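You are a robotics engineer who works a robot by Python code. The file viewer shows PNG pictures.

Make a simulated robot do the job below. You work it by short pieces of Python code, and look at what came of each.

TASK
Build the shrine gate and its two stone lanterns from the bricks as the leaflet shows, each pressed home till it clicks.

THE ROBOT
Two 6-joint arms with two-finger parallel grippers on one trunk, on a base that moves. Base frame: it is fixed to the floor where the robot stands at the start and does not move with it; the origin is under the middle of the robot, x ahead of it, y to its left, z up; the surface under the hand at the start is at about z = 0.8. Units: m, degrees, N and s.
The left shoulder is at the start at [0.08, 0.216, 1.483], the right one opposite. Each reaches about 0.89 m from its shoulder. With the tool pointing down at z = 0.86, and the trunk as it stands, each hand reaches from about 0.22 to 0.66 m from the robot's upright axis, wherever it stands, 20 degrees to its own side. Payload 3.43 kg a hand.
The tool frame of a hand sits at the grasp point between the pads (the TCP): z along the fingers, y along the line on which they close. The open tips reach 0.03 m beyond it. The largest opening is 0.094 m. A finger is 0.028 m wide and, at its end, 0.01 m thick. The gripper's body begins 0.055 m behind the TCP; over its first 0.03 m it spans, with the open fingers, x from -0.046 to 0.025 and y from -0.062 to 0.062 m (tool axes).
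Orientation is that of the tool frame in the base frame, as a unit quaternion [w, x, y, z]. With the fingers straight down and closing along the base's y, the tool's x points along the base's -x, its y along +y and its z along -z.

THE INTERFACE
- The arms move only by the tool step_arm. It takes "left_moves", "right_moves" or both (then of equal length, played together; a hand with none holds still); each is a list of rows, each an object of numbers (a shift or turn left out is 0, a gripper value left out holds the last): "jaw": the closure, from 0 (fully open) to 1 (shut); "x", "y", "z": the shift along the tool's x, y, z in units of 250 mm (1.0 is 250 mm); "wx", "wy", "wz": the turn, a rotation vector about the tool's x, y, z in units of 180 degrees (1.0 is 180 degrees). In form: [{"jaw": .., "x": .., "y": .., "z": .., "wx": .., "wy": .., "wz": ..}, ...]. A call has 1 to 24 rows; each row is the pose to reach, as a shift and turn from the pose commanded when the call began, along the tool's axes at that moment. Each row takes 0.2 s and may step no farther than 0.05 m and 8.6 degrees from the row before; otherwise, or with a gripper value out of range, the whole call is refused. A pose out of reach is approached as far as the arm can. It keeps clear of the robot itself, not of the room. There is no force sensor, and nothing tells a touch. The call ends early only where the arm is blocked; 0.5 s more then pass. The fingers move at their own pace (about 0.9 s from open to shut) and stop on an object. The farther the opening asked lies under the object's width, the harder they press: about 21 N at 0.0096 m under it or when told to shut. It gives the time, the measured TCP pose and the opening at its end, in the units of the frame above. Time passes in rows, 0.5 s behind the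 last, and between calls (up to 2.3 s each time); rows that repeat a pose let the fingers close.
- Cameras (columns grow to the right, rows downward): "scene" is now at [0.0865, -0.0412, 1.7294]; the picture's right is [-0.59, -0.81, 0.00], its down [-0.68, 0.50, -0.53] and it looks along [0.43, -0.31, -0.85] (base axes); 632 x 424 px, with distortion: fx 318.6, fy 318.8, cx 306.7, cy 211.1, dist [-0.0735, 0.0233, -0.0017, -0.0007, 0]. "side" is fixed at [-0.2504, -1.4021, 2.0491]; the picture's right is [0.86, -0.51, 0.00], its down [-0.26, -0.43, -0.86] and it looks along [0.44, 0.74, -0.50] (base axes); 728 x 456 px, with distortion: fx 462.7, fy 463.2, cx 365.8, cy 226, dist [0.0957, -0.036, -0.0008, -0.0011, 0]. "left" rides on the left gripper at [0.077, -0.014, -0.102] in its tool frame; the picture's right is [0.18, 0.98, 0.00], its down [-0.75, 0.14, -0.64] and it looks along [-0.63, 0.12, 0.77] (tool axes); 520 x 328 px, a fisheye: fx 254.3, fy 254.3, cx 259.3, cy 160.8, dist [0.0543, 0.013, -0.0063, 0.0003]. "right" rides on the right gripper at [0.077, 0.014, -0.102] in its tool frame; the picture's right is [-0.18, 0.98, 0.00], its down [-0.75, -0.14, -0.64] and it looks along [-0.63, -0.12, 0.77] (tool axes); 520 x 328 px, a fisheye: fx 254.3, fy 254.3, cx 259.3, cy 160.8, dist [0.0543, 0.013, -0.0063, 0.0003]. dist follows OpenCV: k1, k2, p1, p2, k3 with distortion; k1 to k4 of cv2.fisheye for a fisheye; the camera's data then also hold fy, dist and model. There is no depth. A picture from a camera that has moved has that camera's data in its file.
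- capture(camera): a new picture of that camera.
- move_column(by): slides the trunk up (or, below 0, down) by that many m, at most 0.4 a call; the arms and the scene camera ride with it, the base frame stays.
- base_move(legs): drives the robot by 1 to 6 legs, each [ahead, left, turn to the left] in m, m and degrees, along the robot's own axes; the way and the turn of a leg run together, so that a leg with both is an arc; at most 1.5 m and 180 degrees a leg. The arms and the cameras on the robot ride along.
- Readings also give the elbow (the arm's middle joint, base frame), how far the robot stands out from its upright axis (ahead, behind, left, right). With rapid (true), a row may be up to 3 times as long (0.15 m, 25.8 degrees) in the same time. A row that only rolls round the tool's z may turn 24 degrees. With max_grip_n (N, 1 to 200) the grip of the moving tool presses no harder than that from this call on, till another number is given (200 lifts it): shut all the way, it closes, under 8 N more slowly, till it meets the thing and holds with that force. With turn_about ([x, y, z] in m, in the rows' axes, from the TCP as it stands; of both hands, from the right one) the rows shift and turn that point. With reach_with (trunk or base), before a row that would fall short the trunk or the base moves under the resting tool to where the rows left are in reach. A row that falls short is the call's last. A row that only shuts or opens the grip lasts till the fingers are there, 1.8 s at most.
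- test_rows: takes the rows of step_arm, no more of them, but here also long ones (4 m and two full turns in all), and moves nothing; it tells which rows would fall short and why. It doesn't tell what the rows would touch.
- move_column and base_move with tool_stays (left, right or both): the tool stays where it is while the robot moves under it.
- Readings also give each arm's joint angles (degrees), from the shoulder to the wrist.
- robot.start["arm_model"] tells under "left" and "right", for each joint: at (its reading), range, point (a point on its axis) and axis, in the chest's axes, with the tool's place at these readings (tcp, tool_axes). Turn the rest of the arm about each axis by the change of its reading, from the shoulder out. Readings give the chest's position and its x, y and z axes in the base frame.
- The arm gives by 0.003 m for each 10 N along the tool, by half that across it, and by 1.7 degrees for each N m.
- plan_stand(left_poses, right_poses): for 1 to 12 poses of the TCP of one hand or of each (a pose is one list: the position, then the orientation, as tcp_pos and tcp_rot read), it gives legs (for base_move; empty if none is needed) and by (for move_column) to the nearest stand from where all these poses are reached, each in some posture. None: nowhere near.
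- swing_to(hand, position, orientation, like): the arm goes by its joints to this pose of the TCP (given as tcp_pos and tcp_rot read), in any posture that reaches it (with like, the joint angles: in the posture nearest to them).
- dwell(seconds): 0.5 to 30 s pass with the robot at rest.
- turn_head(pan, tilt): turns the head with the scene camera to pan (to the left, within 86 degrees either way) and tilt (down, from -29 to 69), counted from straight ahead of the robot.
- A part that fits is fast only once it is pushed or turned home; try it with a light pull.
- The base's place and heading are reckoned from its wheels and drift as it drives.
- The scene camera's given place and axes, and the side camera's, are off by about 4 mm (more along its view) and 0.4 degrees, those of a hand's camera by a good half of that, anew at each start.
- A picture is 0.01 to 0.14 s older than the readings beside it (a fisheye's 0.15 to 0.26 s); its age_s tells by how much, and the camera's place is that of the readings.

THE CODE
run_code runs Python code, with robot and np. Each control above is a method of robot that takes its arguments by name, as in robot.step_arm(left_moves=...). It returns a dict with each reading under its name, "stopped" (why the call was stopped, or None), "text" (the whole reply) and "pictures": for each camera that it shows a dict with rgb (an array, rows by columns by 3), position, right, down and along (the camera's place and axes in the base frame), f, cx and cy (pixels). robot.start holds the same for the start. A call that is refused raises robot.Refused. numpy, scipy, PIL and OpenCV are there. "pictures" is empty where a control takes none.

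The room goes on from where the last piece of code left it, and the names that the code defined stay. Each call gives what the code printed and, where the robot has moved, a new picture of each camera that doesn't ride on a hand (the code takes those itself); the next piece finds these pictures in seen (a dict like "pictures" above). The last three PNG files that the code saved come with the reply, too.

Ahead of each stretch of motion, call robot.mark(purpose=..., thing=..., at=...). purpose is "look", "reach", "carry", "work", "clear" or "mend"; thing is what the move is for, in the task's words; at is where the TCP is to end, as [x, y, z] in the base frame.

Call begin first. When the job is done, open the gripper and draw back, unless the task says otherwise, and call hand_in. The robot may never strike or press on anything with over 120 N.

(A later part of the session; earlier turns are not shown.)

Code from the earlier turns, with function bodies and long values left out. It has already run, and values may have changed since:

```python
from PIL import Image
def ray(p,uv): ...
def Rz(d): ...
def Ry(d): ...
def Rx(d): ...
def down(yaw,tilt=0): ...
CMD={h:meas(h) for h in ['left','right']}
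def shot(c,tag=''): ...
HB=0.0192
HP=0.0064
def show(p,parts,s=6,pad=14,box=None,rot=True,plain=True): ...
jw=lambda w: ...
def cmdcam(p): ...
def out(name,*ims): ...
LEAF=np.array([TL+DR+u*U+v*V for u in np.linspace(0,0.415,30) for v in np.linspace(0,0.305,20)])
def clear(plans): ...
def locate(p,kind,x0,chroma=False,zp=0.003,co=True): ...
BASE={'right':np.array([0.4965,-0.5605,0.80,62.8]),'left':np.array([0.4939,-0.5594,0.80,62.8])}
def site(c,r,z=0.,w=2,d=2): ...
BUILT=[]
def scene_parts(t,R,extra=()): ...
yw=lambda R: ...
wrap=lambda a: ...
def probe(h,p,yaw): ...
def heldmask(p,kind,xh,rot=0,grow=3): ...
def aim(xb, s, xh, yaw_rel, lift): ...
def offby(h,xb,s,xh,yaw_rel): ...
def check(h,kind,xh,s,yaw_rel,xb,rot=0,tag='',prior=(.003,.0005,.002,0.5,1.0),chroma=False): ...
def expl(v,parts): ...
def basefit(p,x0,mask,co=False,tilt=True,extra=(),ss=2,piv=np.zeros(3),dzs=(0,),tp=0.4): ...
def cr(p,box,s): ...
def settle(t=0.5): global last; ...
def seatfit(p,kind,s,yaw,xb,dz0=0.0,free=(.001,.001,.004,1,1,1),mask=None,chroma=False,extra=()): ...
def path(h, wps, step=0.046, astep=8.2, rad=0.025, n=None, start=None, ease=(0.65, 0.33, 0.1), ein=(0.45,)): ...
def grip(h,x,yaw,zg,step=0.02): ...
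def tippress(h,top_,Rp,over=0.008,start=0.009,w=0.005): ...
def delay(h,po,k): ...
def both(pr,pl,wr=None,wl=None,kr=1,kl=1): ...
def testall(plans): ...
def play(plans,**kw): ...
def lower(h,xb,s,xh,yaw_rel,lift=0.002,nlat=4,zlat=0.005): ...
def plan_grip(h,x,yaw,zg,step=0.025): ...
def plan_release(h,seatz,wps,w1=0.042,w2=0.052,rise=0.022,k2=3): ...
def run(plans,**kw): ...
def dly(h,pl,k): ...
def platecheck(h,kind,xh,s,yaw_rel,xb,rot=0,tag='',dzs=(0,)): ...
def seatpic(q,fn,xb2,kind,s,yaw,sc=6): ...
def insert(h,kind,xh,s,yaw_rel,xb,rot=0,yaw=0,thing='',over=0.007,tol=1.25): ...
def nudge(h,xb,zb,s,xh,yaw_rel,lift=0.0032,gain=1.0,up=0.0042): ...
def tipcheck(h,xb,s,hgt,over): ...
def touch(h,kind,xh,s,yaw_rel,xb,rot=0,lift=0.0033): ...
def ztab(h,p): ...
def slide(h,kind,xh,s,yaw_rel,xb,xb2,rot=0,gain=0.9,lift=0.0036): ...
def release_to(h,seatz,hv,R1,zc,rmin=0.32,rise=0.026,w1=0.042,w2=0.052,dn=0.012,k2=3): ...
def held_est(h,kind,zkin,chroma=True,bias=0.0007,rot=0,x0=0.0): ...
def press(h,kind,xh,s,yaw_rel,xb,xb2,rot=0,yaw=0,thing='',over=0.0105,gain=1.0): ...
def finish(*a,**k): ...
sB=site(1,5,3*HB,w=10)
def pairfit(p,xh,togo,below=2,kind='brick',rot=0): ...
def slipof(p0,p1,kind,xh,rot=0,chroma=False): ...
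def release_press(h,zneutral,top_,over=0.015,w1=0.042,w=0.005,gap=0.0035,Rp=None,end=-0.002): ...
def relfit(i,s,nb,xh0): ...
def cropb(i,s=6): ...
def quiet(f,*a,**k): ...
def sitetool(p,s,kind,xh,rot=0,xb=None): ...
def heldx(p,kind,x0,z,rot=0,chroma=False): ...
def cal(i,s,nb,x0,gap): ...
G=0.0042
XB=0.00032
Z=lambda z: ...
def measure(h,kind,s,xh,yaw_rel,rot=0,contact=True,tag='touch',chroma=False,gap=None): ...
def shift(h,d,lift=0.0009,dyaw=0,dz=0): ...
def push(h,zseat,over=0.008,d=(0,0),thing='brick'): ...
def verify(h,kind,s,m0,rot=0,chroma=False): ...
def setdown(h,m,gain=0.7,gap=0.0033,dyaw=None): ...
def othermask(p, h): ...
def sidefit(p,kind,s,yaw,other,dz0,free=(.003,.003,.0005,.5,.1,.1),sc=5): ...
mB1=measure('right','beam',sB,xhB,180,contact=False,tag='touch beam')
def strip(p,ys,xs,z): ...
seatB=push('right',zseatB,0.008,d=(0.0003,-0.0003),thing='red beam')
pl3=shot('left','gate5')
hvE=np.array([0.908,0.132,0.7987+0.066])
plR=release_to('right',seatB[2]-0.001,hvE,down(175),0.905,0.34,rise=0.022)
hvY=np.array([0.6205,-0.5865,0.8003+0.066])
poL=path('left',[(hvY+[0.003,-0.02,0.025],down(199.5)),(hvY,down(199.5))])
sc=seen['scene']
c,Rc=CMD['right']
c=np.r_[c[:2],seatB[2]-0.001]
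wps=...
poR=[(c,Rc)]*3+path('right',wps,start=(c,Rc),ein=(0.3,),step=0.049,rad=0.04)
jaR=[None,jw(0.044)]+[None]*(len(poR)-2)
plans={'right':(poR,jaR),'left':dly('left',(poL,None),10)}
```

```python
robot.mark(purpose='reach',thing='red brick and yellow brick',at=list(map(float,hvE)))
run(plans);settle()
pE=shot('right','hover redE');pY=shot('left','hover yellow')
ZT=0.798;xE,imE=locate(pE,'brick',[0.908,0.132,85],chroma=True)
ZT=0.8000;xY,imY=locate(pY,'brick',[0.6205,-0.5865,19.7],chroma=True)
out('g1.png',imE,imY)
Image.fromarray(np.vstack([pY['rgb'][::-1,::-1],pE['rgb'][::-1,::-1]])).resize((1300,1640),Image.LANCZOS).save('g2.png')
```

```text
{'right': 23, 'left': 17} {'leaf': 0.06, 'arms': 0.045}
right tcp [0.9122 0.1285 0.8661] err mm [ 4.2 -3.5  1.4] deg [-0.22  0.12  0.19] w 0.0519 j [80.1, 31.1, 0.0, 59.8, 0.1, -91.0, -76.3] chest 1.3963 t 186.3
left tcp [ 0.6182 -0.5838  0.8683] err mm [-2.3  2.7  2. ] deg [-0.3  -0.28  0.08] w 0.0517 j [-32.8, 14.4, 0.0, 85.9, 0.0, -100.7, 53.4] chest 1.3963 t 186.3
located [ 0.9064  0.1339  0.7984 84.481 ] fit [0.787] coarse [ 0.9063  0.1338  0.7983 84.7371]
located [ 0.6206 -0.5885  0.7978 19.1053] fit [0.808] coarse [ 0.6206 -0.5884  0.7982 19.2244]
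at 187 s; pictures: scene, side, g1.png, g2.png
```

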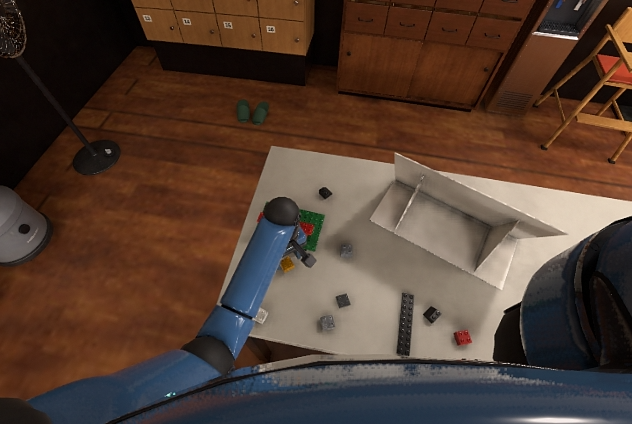

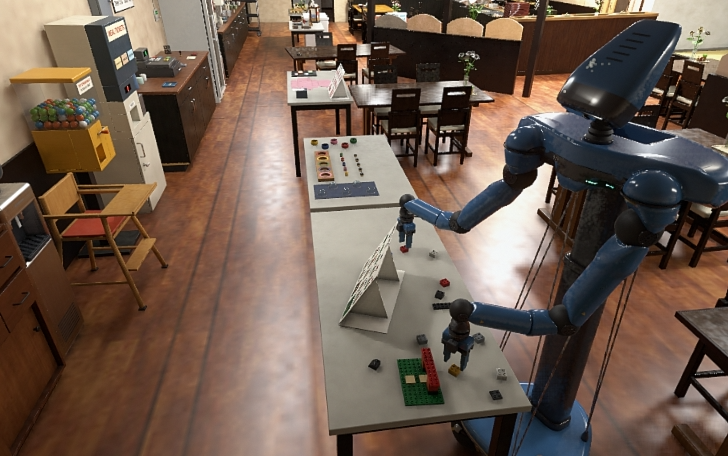

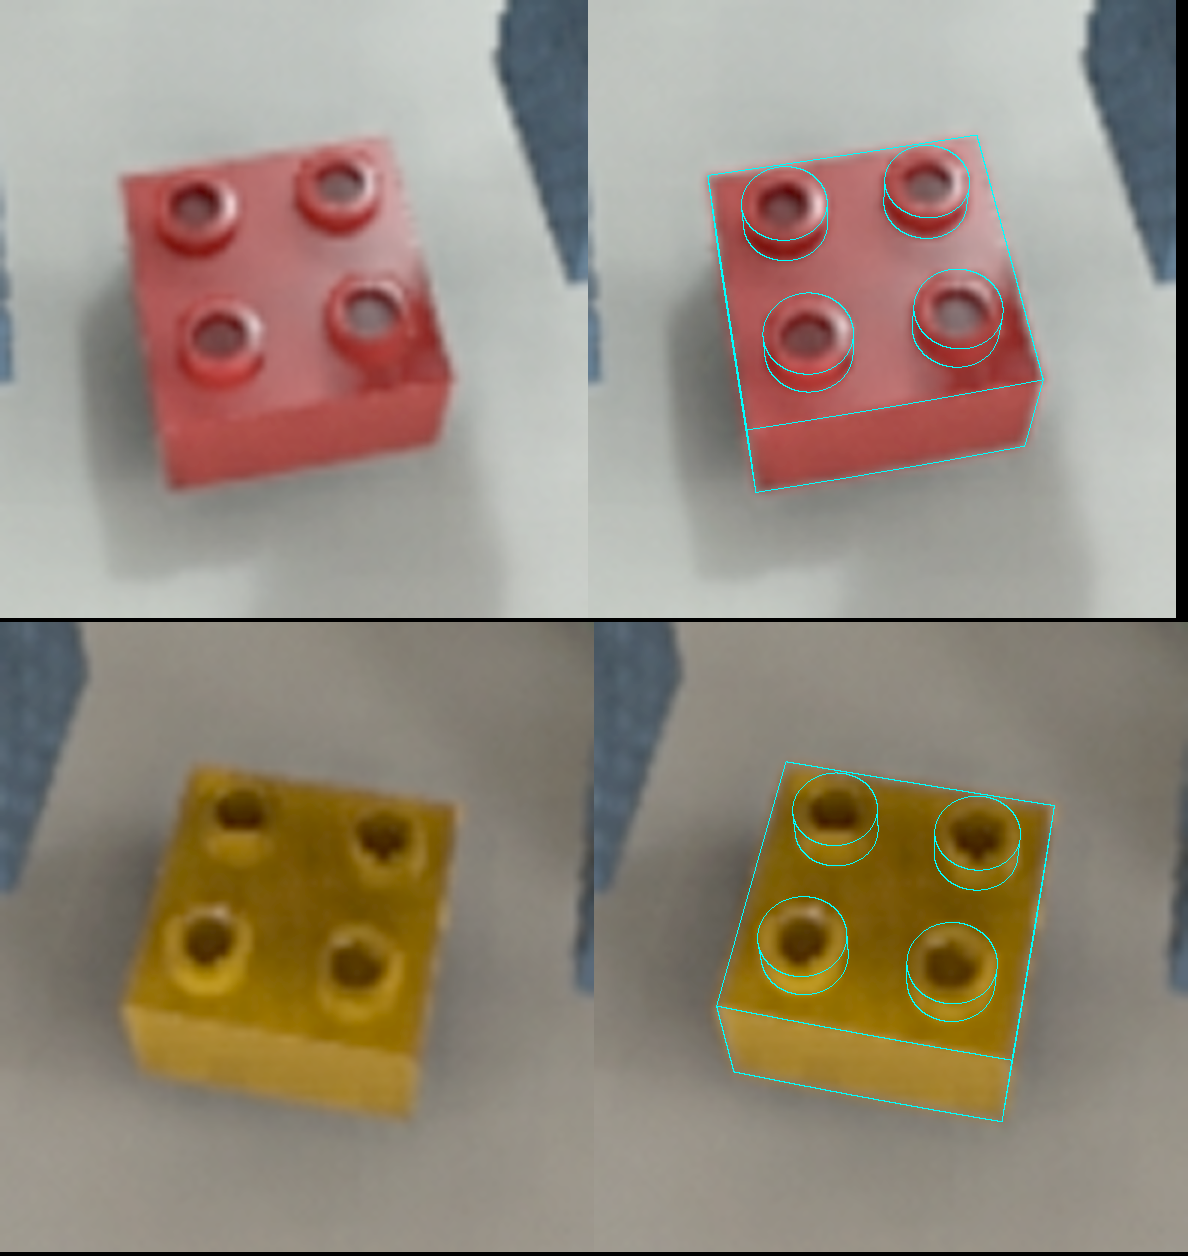

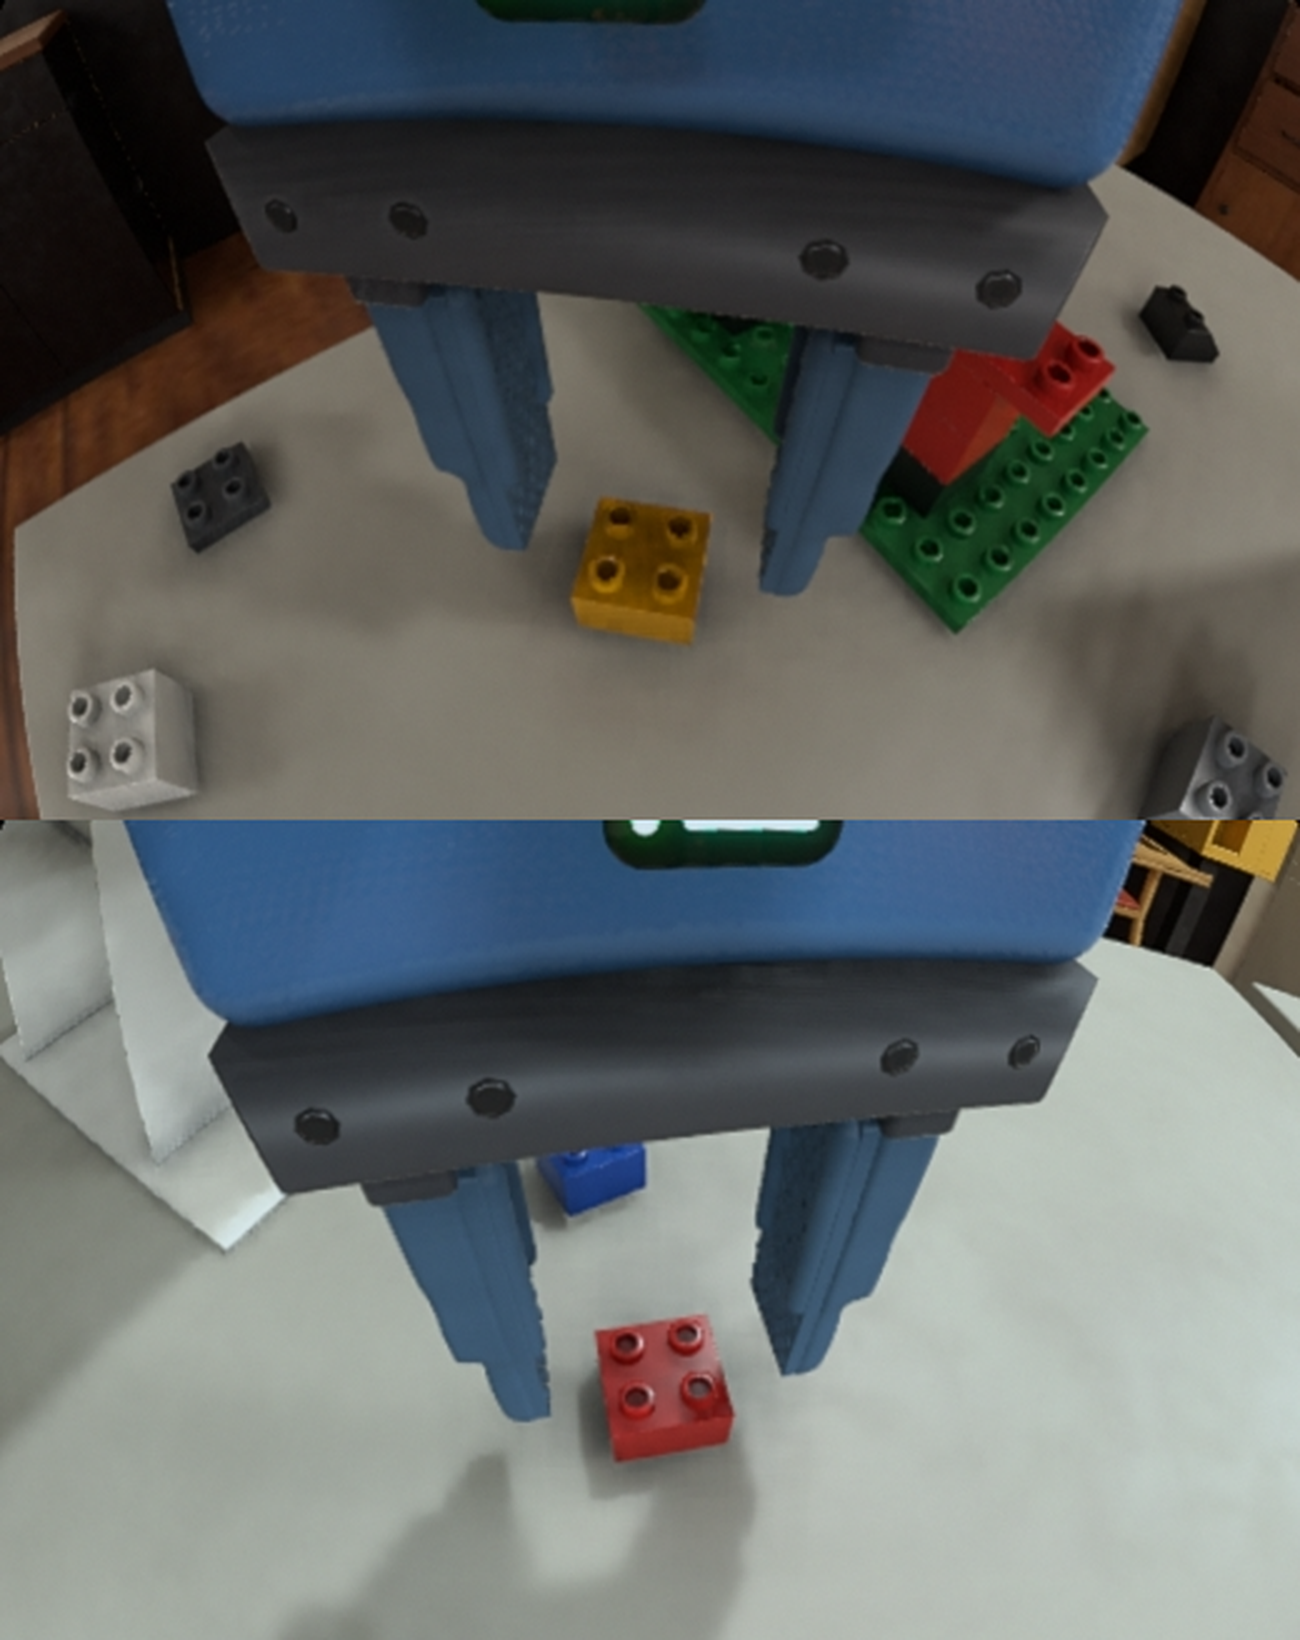

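```python
zE=0.7986+0.0355;zY=0.7992+0.0355
robot.mark(purpose='reach',thing='red brick and yellow brick',at=[float(xY[0]),float(xY[1]),zY])
run({'right':plan_grip('right',xE,xE[3]+90,zE),'left':plan_grip('left',xY,xY[3]+180,zY)})
xhE,im1=held_est('right','brick',0.0355,bias=0.001);xhY,im2=held_est('left','brick',0.0355,bias=0.001)
out('g1.png',im1,im2)
sY=site(5,5,3*HB+HP);sE_L=site(2,5,3*HB+HP);sE_R=site(8,5,3*HB+HP)
ppY,RpY=aim(BASE['left'],sY,xhY+[XB,0,0,0,0],180,0.008);print(ppY,yw(RpY))
c,Rc=CMD['left']
poL=path('left',[(c+[0,0,0.05],Rz(4)@Rc),(np.r_[c[:2]+0.2*(ppY-c)[:2],0.921],down(217)),(np.r_[c[:2]+0.85*(ppY-c)[:2],0.924],RpY),(ppY+[0,0,0.005],RpY),(ppY,RpY)])
WR=np.array([0.705,-0.32,0.905])
c,Rc=CMD['right']
poR=path('right',[(c+[0,0,0.025],Rc),(np.array([0.905,0.06,0.885]),down(180)),(np.array([0.895,-0.03,0.89]),down(188)),(np.array([0.80,-0.125,0.895]),down(205)),(np.array([0.715,-0.245,0.90]),down(224)),(WR,down(232))],step=0.048,rad=0.04)
plans={'left':(poL,None),'right':(poR,None)}
print({h:len(v[0]) for h,v in plans.items()},clear({h:v[0] for h,v in plans.items()}),testall(plans))
```

```text
{'right': 7, 'left': 8} {'leaf': 0.088, 'arms': 0.35}
right tcp [0.9089 0.1293 0.8342] err mm [ 2.5 -4.6  0.1] deg [-0.23  0.01  0.02] w 0.0308 j [79.8, 32.6, 0.0, 51.5, 0.1, -84.3, -75.4] chest 1.3963 t 189.3
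left tcp [ 0.6201 -0.5863  0.8365] err mm [-0.5  2.2  1.8] deg [-0.21 -0.15  0.01] w 0.0304 j [-32.8, 13.9, 0.0, 80.8, -0.1, -95.0, 52.9] chest 1.3963 t 189.3
held mm [ 0.5045 -0.0921 35.4662] deg [-0.1953 -0.5599] fit [0.561]
right z kin/read/fit 35.5 33.9 35.5 -> [ 0.981  -0.0921 34.5998]
held mm [-2.1369  0.2273 36.7173] deg [0.2106 0.0833] fit [0.596]
left z kin/read/fit 35.5 36.2 36.7 -> [-1.6286  0.1    35.7931]
[ 0.5235 -0.5728  0.9143] -116.9
{'left': 9, 'right': 14} {'leaf': 0.06, 'arms': 0.15} every row is in reach
at 189 s; pictures: scene, side, g1.png
```

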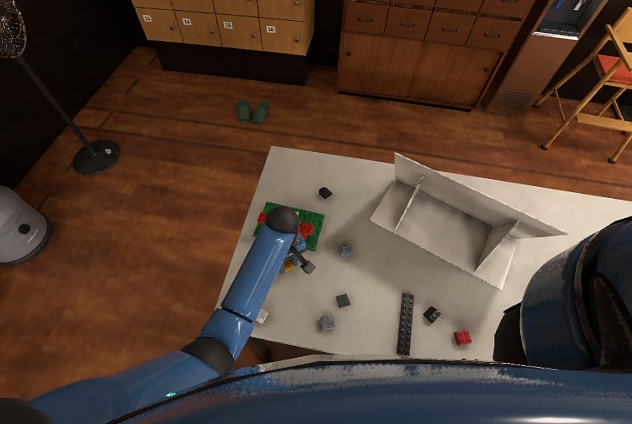

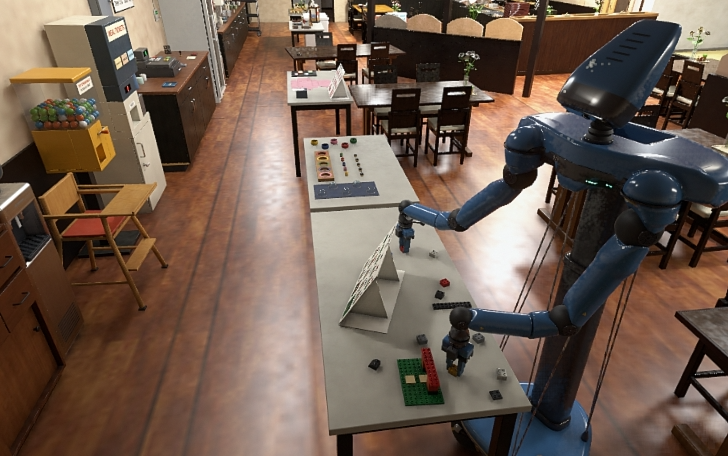

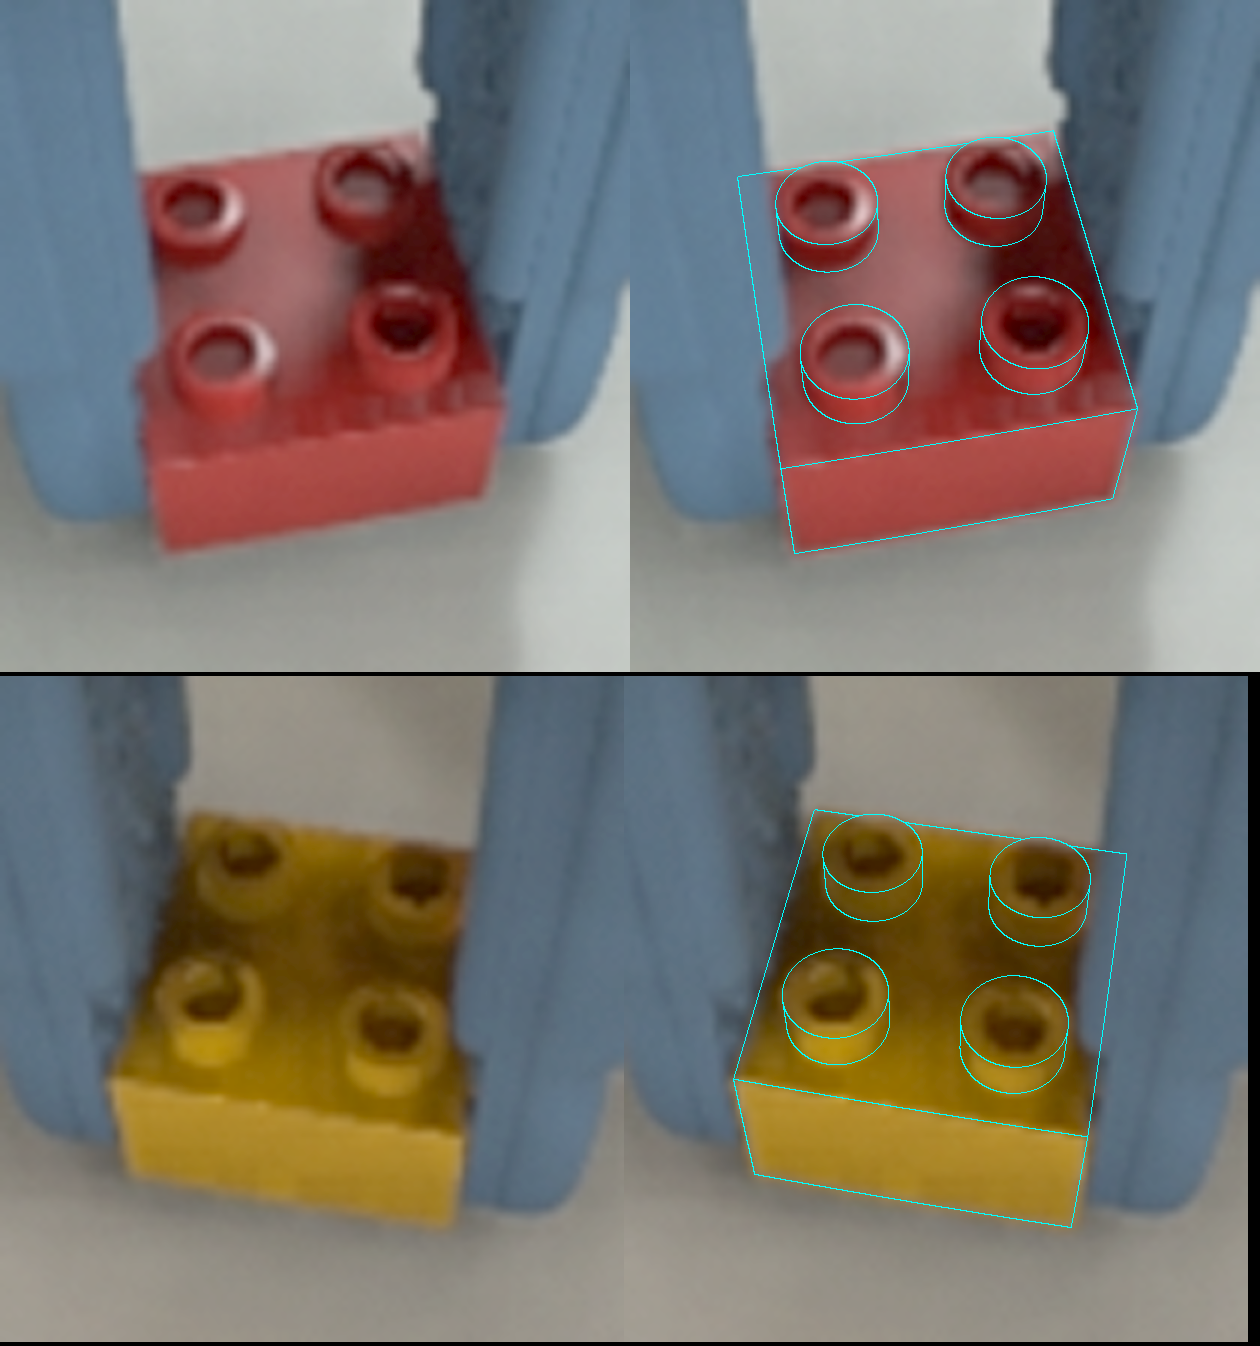

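```python
robot.mark(purpose='carry',thing='yellow brick',at=list(map(float,ppY)))
run(plans)
mY=measure('left','brick',sY,xhY,180,contact=False,tag='hover yellow')
def scenepic(m,s,sc=3):
    xb2=m['xb'];R=Rx(xb2[4])@Ry(xb2[5])@Rz(xb2[3]);R0=Rz(xb2[3])
    return show(cmdcam(m['p']),scene_parts(np.array(xb2[:3])+R0@s-R@s,R),sc,plain=False)
out('g1.png',mY['im'],scenepic(mY,sY))
```

```text
{'left': 9, 'right': 14} {'leaf': 0.06, 'arms': 0.15}
left tcp [ 0.5221 -0.5725  0.9137] err mm [-1.4  0.3 -0.6] deg [-0.06  0.1  -0.17] w 0.0304 j [-28.2, 29.9, 0.0, 70.3, -0.1, -100.2, 92.3] chest 1.3963 t 192.5
right tcp [ 0.7048 -0.3235  0.9065] err mm [-0.2 -3.5  1.5] deg [0.11 0.31 0.05] w 0.0308 j [14.1, -7.5, 0.0, 118.8, 0.0, -111.2, -67.2] chest 1.3963 t 192.5
hover yellow site [ 0.51 -2.95 43.13] held [-1.56  0.19 35.79] held yaw 0.24 TO GO [ 1.75 -3.13  7.34] yaw 0.32 tilt [0.13 0.16]
at 193 s; pictures: scene, side, g1.png
```

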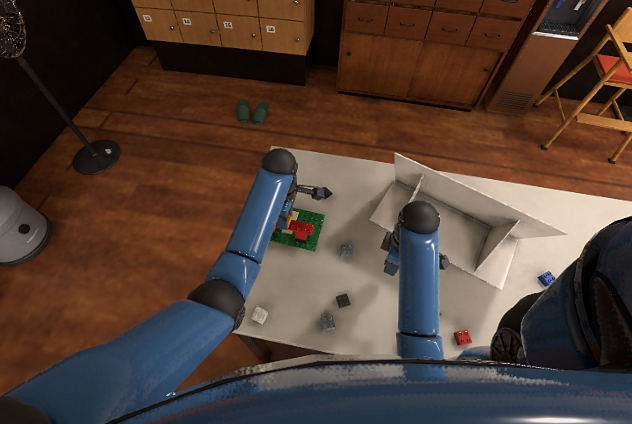

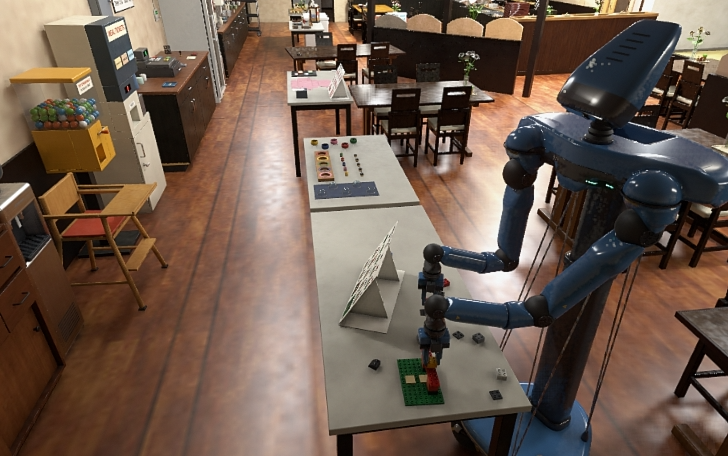

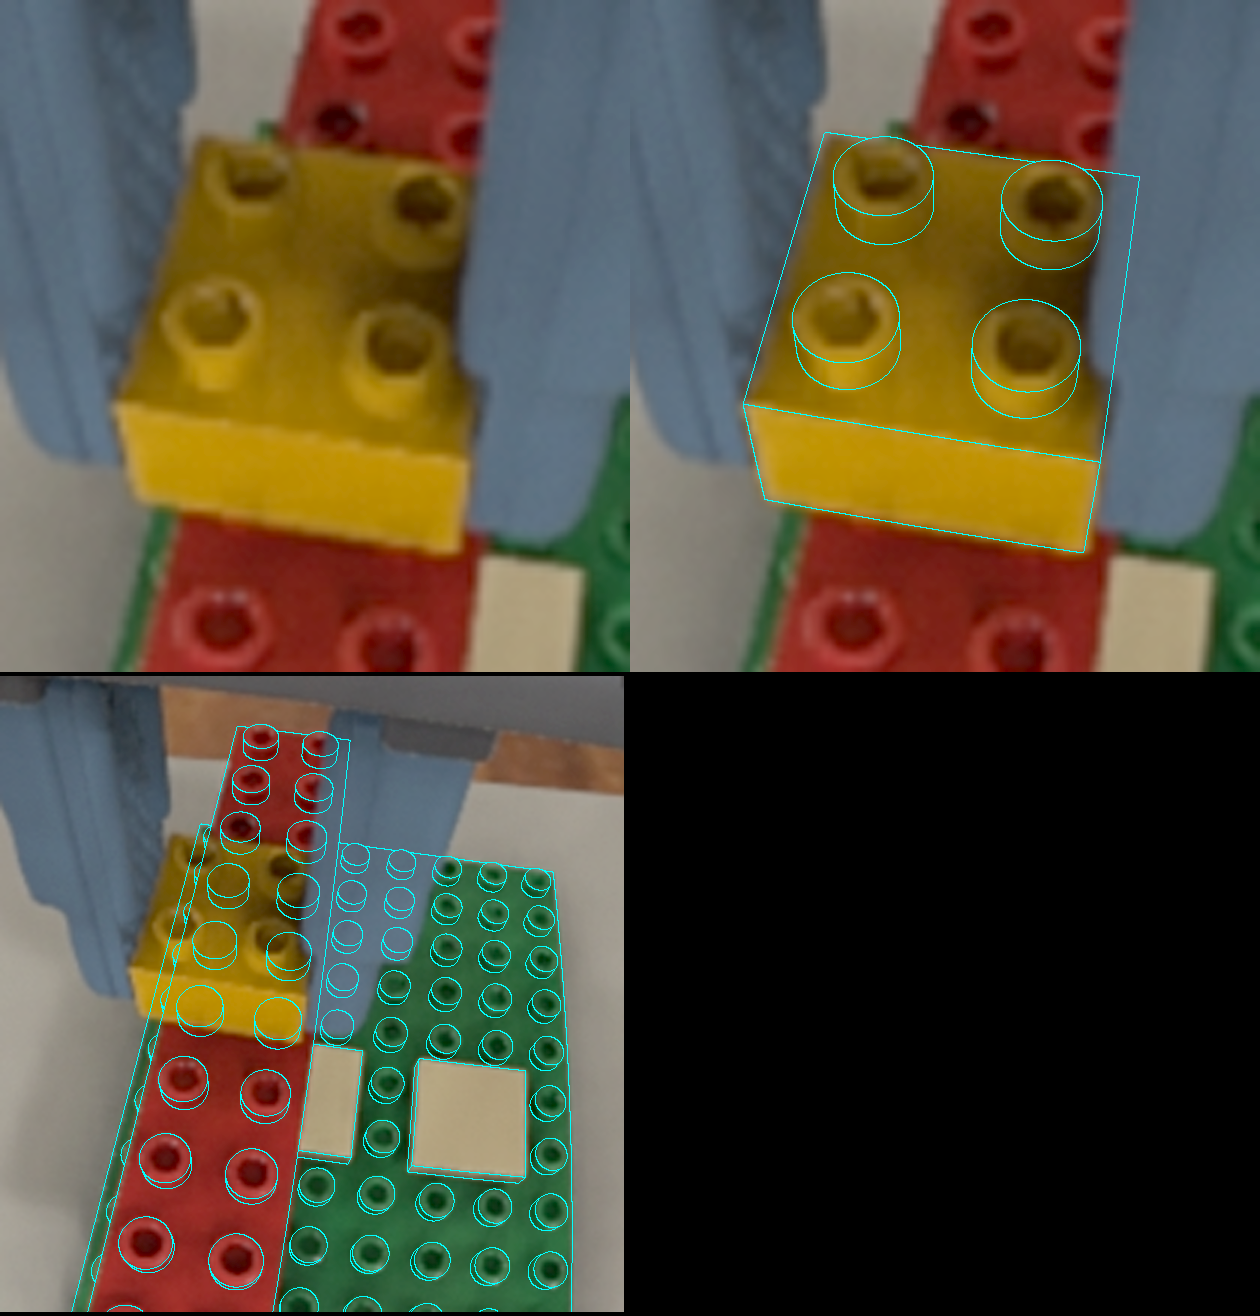

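```python
zsY=setdown('left',mY,gain=0.92,gap=0.0036,dyaw=0.15)
mY1=measure('left','brick',sY,mY['xh'],180,contact=True,tag='touch yellow')
out('g1.png',mY1['im'])
```

```text
left tcp [ 0.5223 -0.57    0.9095] err mm [ 0.6  0.  -1.1] deg [-0.06  0.1  -0.32] w 0.0304 j [-28.3, 30.1, 0.0, 69.3, -0.1, -99.4, 92.4] chest 1.3963 t 194.6
touch yellow site [-1.81 -1.6  39.71] held [-1.45  0.22 35.51] held yaw 0.18 TO GO [-0.68 -1.82  4.2 ] yaw 0.31 tilt [0.15 0.15]
at 195 s; pictures: scene, side, g1.png
```

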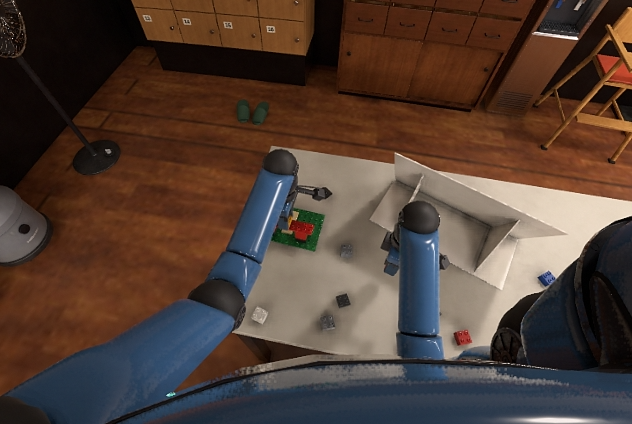

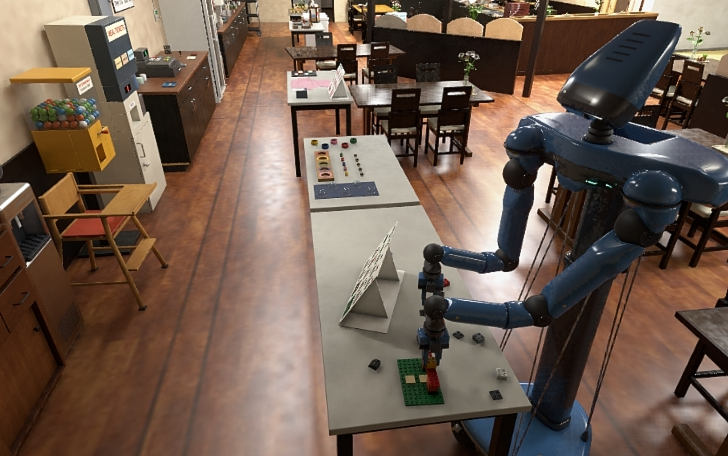

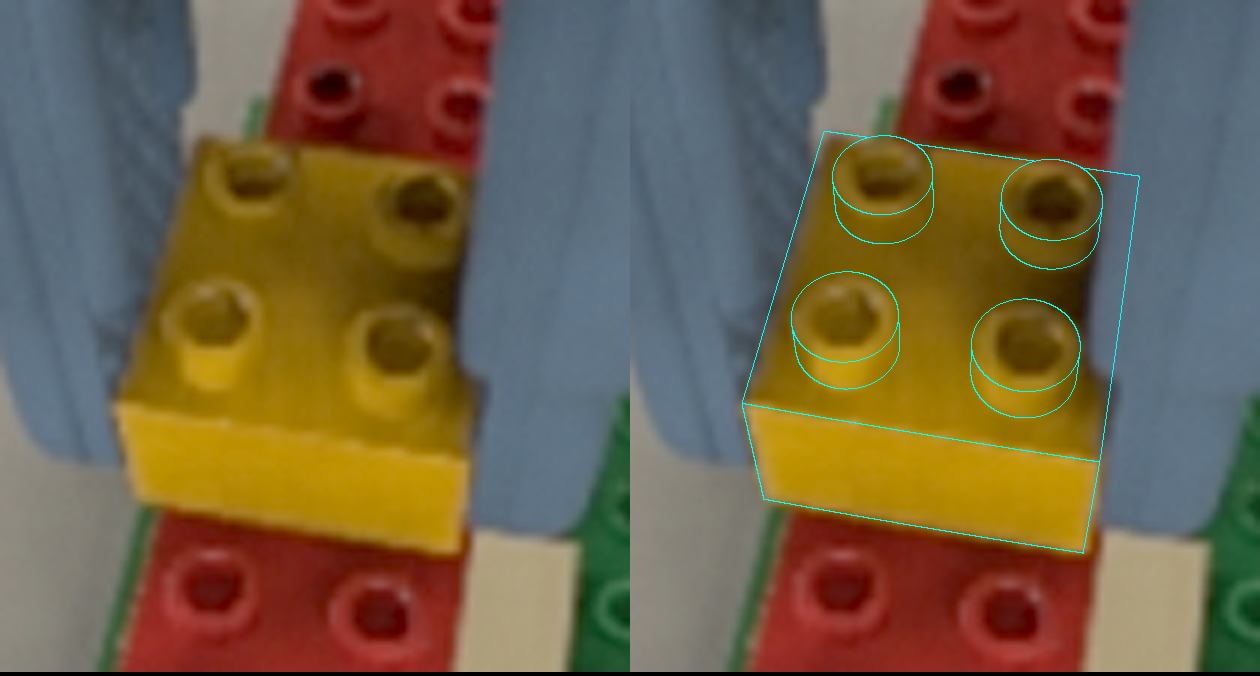

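```python
def seatit(h,kind,s,m,yaw_rel,thing,rot=0,yaw=0,over=0.008,tol=0.00075,tries=2,gain=0.9,chroma=False,lift=0.0007):
    for k in range(tries):
        if np.linalg.norm(m['tg'][:2])<tol: break
        shift(h,m['tg'][:2]*gain,lift=lift);m=measure(h,kind,s,m['xh'],yaw_rel,rot,tag='slide',chroma=chroma)
    if np.linalg.norm(m['tg'][:2])>=tol: print('NOT PRESSED');out('g1.png',m['im']);return None,m
    seat=push(h,CMD[h][0][2]-0.0038,over,d=m['tg'][:2]*0.8,thing=thing)
    p,xb3,fn,dn=verify(h,kind,s,m,rot,chroma)
    out('g1.png',m['im'],seatpic(cmdcam(p),fn,xb3,kind,s,yaw));return seat,m
seatY,mY2=seatit('left','brick',sY,mY1,180,'yellow brick')
```

```text
left tcp [ 0.5214 -0.569   0.9102] err mm [ 1.4  0.8 -0.4] deg [-0.06  0.1  -0.32] w 0.0304 j [-28.4, 30.4, 0.0, 68.8, -0.1, -99.2, 92.5] chest 1.3963 t 196.0
slide site [-1.84  0.78 39.92] held [-1.55  0.26 35.72] held yaw 0.16 TO GO [-0.6   0.52  4.2 ] yaw 0.28 tilt [0.14 0.16]
left tcp [ 0.5203 -0.5702  0.9112] err mm [0.2 0.3 0.6] deg [-0.06  0.1  -0.32] w 0.0304 j [-28.2, 30.4, 0.0, 68.9, -0.1, -99.3, 92.3] chest 1.3963 t 197.1
slide site [ 0.04 -0.12 39.77] held [-1.46  0.25 35.57] held yaw 0.18 TO GO [ 1.19 -0.37  4.2 ] yaw 0.31 tilt [0.14 0.14]
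NOT PRESSED
at 197 s; pictures: scene, side, g1.png
```

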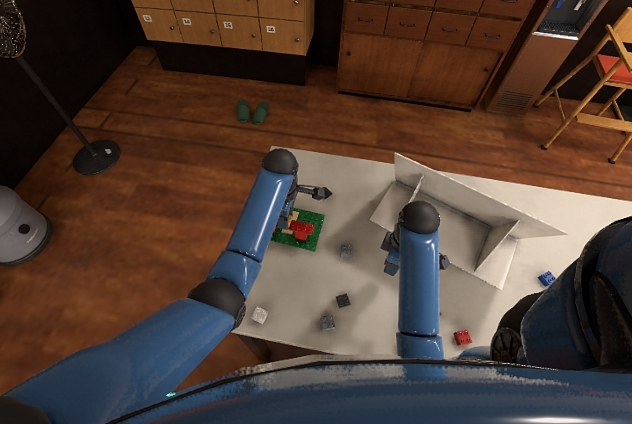

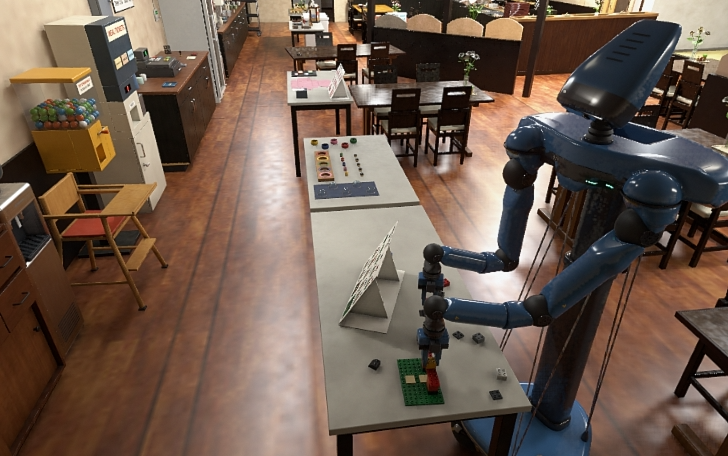

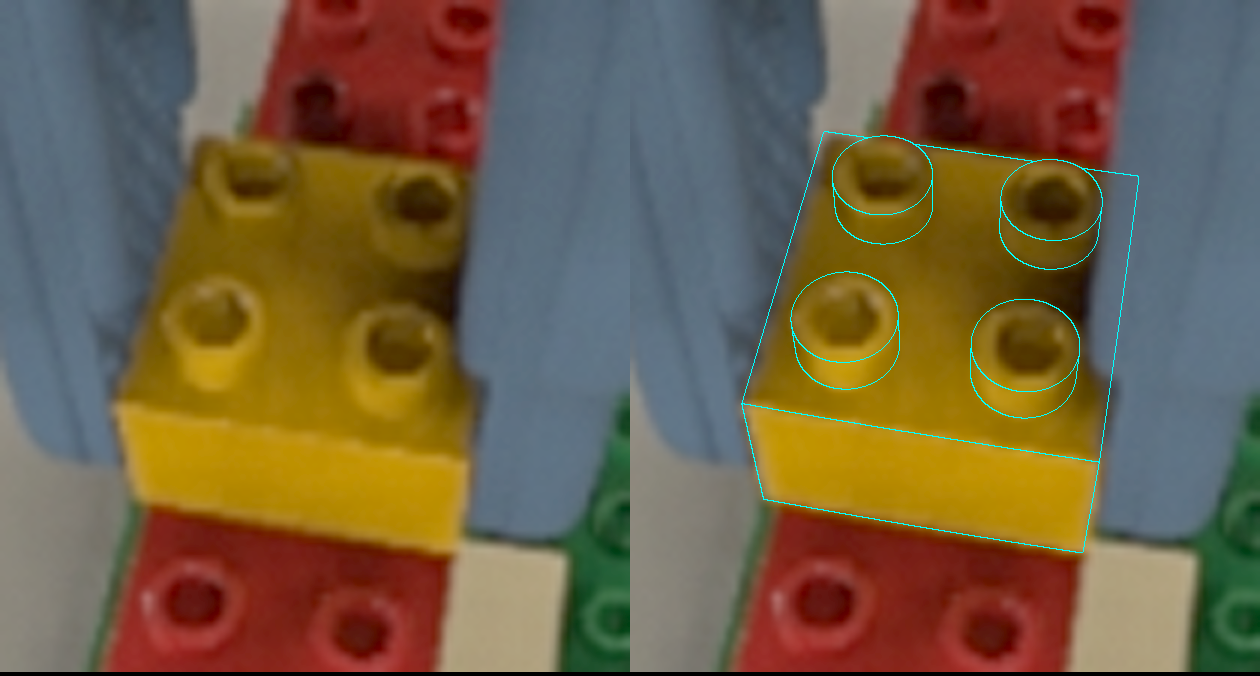

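```python
def dragpush(h,m,thing,over=0.008,extra=0.0007,load=0.0012,gap=0.0038):
    c,Rc=CMD[h];w=Rc@np.r_[m['tg'][:2],0];L=np.linalg.norm(w);w2=w*(1+extra/max(L,1e-4)) if L>0.0004 else w
    seat=np.r_[(c+w)[:2],c[2]-gap];dz=np.array([0,0,load])
    n=int(np.clip(np.ceil(np.linalg.norm(w2)/0.0006),1,5))
    po=[(c-dz+w2*(i+1)/n,Rc) for i in range(n)]+([(c-1.6*dz+w2,Rc)] if L>0.0004 else [])
    po+=[(np.r_[(c+(w+w2)/2)[:2],seat[2]-0.0005],Rc)]+[(seat+[0,0,-k*over],Rc) for k in(0.55,0.9,1,1)]
    robot.mark(purpose='work',thing=thing,at=list(map(float,seat)))
    play({h:(po,None)});return seat
seatY=dragpush('left',mY2,'yellow brick')
p,xb3,fn,dn=verify('left','brick',sY,mY2)
out('g1.png',seatpic(cmdcam(p),fn,xb3,'brick',sY,0))
```

```text
left tcp [ 0.5188 -0.5686  0.9064] err mm [-1.5  0.7  7.6] deg [-0.06  0.1  -0.22] w 0.0304 j [-28.4, 31.0, 0.0, 67.0, -0.1, -98.1, 92.5] chest 1.3948 t 199.2
hand down by picture 4.4, by reading 4.8; slip 0.1 (depth fit -0.7) mm; sideways [-0.85  0.02]
at 199 s; pictures: scene, side, g1.png
```

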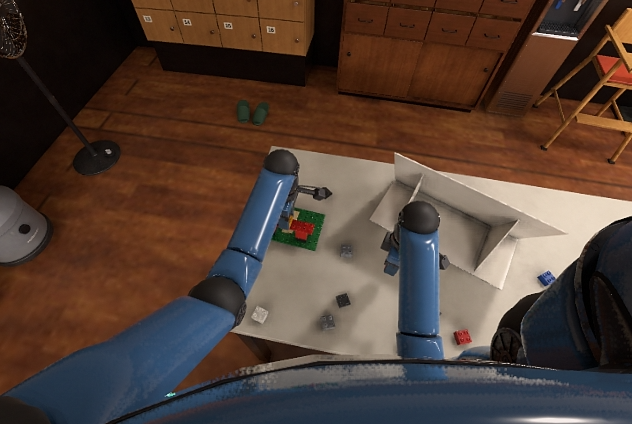

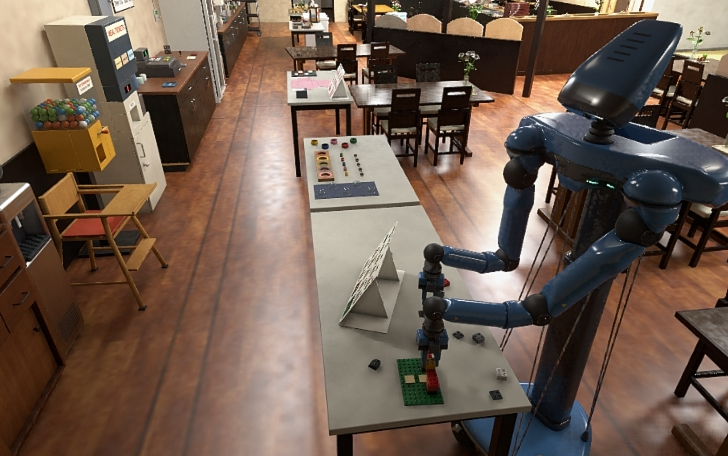

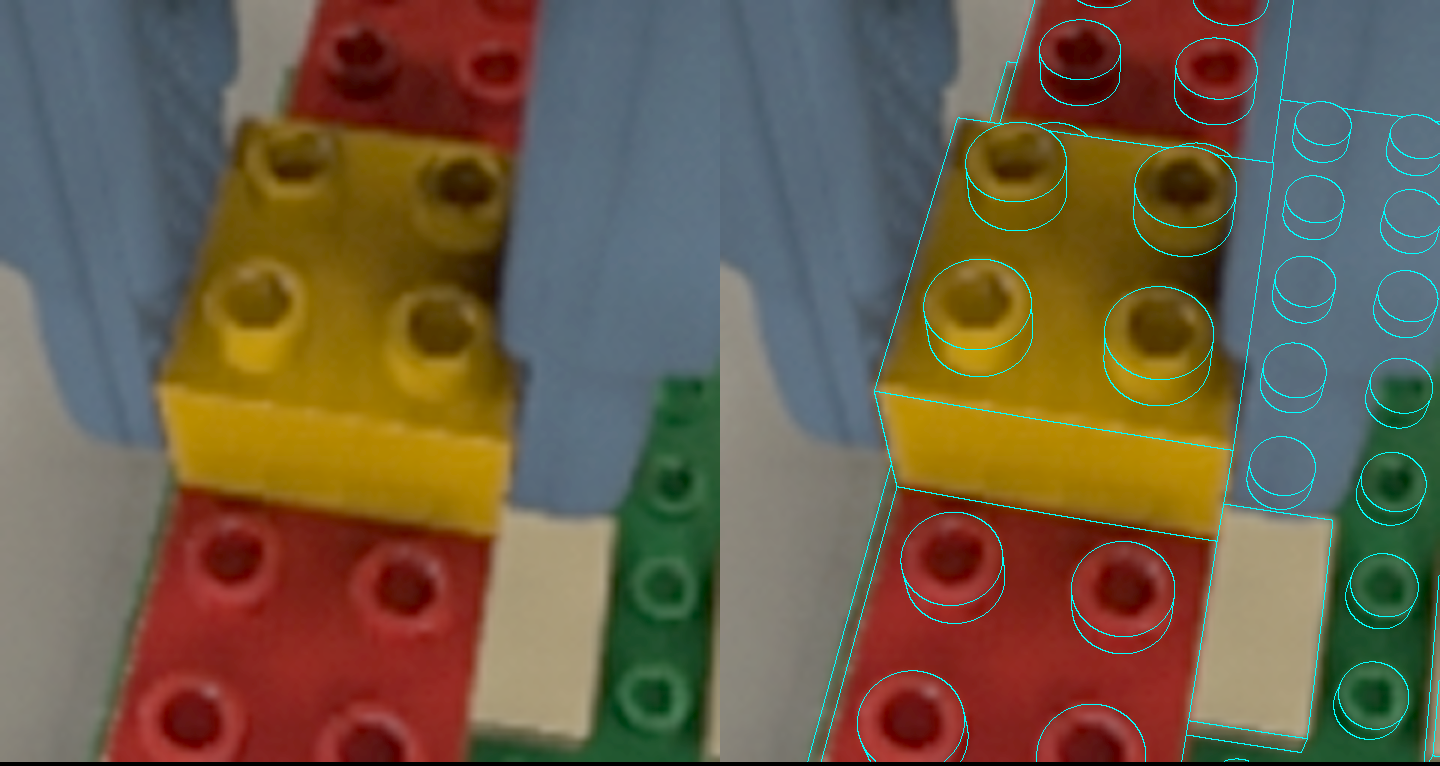

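```python
BUILT.append(('brick',sY,0))
_measure=measure
def measure(h,kind,s,xh,yaw_rel,rot=0,contact=True,tag='touch',chroma=False,gap=None):
    p=shot(h,tag);st,xb2=sitetool(p,s,kind,xh,rot)
    z=st[2]-(G if gap is None else gap) if contact else xh[2]
    x,im=heldx(p,kind,xh[0]+0.55*(xh[2]-z),z,rot,chroma);yf=x[1];x[1]=np.clip(0.4*x[1],-1e-4,1e-4)
    tg=st-x[:3]-[XB,0,0];dy=wrap(xb2[3]+yaw_rel-yw(CMD[h][1]))-0.5*x[3]
    print(tag,'site',np.round(st*1000,2),'held',np.round(x[:3]*1000,2),'(y fit %.2f)'%(yf*1000),'held yaw',round(x[3],2),'TO GO',np.round(tg*1000,2),'yaw',round(dy,2),'tilt',np.round(xb2[4:],2))
    return dict(p=p,st=st,xb=xb2,xh=x,tg=tg,dy=dy,im=im)
XB=0.00038
WL=np.array([0.636,-0.732,0.917])
c,Rc=CMD['left'];c=np.r_[c[:2],seatY[2]-0.0005]
poL=[(c,Rc)]*3+path('left',[(c+[0,0,0.026],Rc),(np.r_[c[:2]+0.35*(WL-c)[:2],0.93],down(228)),(WL,down(190))],start=(c,Rc),ein=(0.3,),rad=0.012)
jaL=[None,jw(0.046)]+[None]*(len(poL)-2);jaL[6]=jw(0.052)
print(np.round([p_[0] for p_ in poL],3).tolist())
xbR=np.array([0.4917,-0.5535,0.7995,63.55])
ppE,RpE=aim(xbR,sE_L,xhE+[XB,0,0,0,0],180,0.008);print(ppE)
c,Rc=CMD['right']
poR=path('right',[(np.r_[c[:2]+0.5*(ppE-c)[:2],0.918],down(239)),(np.r_[c[:2]+0.88*(ppE-c)[:2],0.921],RpE),(ppE+[0,0,0.004],RpE),(ppE,RpE)])
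plans={'left':(poL,jaL),'right':dly('right',(poR,None),6)}
print({h:len(v[0]) for h,v in plans.items()},clear({h:v[0] for h,v in plans.items()}),testall(plans))
```

```text
[[0.52, -0.569, 0.906], [0.52, -0.569, 0.906], [0.52, -0.569, 0.906], [0.52, -0.569, 0.919], [0.537, -0.592, 0.931], [0.557, -0.621, 0.93], [0.573, -0.644, 0.928], [0.589, -0.666, 0.925], [0.604, -0.687, 0.923], [0.619, -0.709, 0.92], [0.629, -0.723, 0.918], [0.634, -0.73, 0.917], [0.636, -0.732, 0.917]]
[ 0.5412 -0.526   0.9125]
{'left': 13, 'right': 15} {'leaf': 0.115, 'arms': 0.068} every row is in reach
at 199 s; pictures: scene, side
```

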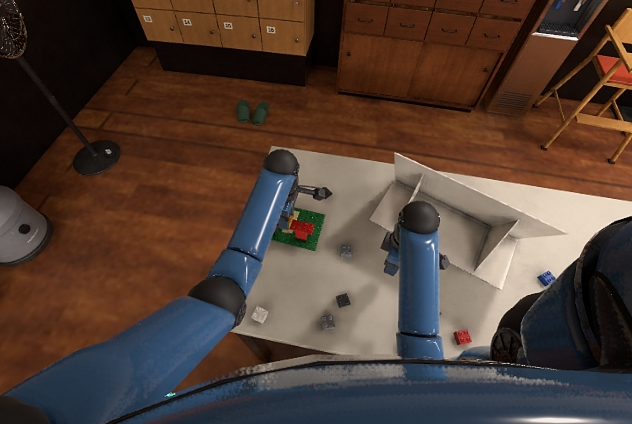

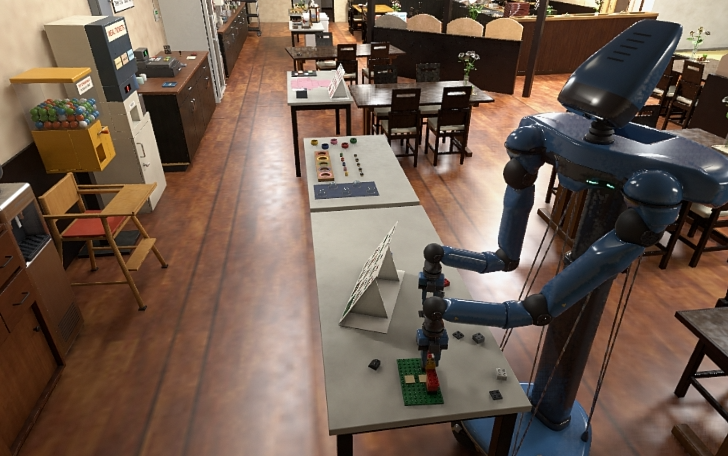

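```python
def leave(h,zs,wps,rise=0.027,w1=0.046,w2=0.052,step=0.046,rad=0.025,k2=7):
    c,R=CMD[h];c=np.r_[c[:2],zs];u=c+[0,0,rise]
    po=[(c,R)]*3+[(c+[0,0,0.5*rise],R),(u,R)]+path(h,wps,start=(u,R),ein=(0.5,),step=step,rad=rad)
    ja=[None,jw(w1)]+[None]*(len(po)-2)
    if w2 is not None: ja[min(k2,len(po)-1)]=jw(w2)
    return po,ja
c,Rc=CMD['left']
plL=leave('left',seatY[2]-0.0005,[(np.r_[c[:2]+0.25*(WL-c)[:2],0.933],down(231)),(WL,down(190))])
plans={'left':plL,'right':dly('right',(poR,None),6)}
robot.mark(purpose='carry',thing='red brick',at=list(map(float,ppE)))
run(plans);settle()
mE=measure('right','brick',sE_L,xhE,180,contact=False,tag='hover redE')
out('g1.png',mE['im'],scenepic(mE,sE_L))
pl3=shot('left','gate6')
Image.fromarray(pl3['rgb'][::-1,::-1][60:260,320:520]).resize((1200,1200),Image.BICUBIC).save('g2.png')
```

```text
{'left': 14, 'right': 15} {'leaf': 0.115, 'arms': 0.068}
left tcp [ 0.6369 -0.7308  0.9165] err mm [ 0.9  1.2 -0.5] deg [-0.23 -0.02 -0.02] w 0.0515 j [-15.2, 3.2, 0.0, 109.2, -0.2, -112.4, 26.0] chest 1.3945 t 203.1
right tcp [ 0.5405 -0.5295  0.9147] err mm [-0.7 -3.5  2.2] deg [ 0.19  0.12 -0.21] w 0.0307 j [-16.9, 19.5, 0.0, 86.9, -0.2, -106.4, -47.6] chest 1.3945 t 203.1
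hover redE site [ 1.68 -0.74 42.78] held [ 1.05  0.1  34.6 ] (y fit 0.29) held yaw 0.18 TO GO [ 0.26 -0.84  8.18] yaw -0.19 tilt [ 0.22 -0.5 ]
at 204 s; pictures: scene, side, g1.png, g2.png
```

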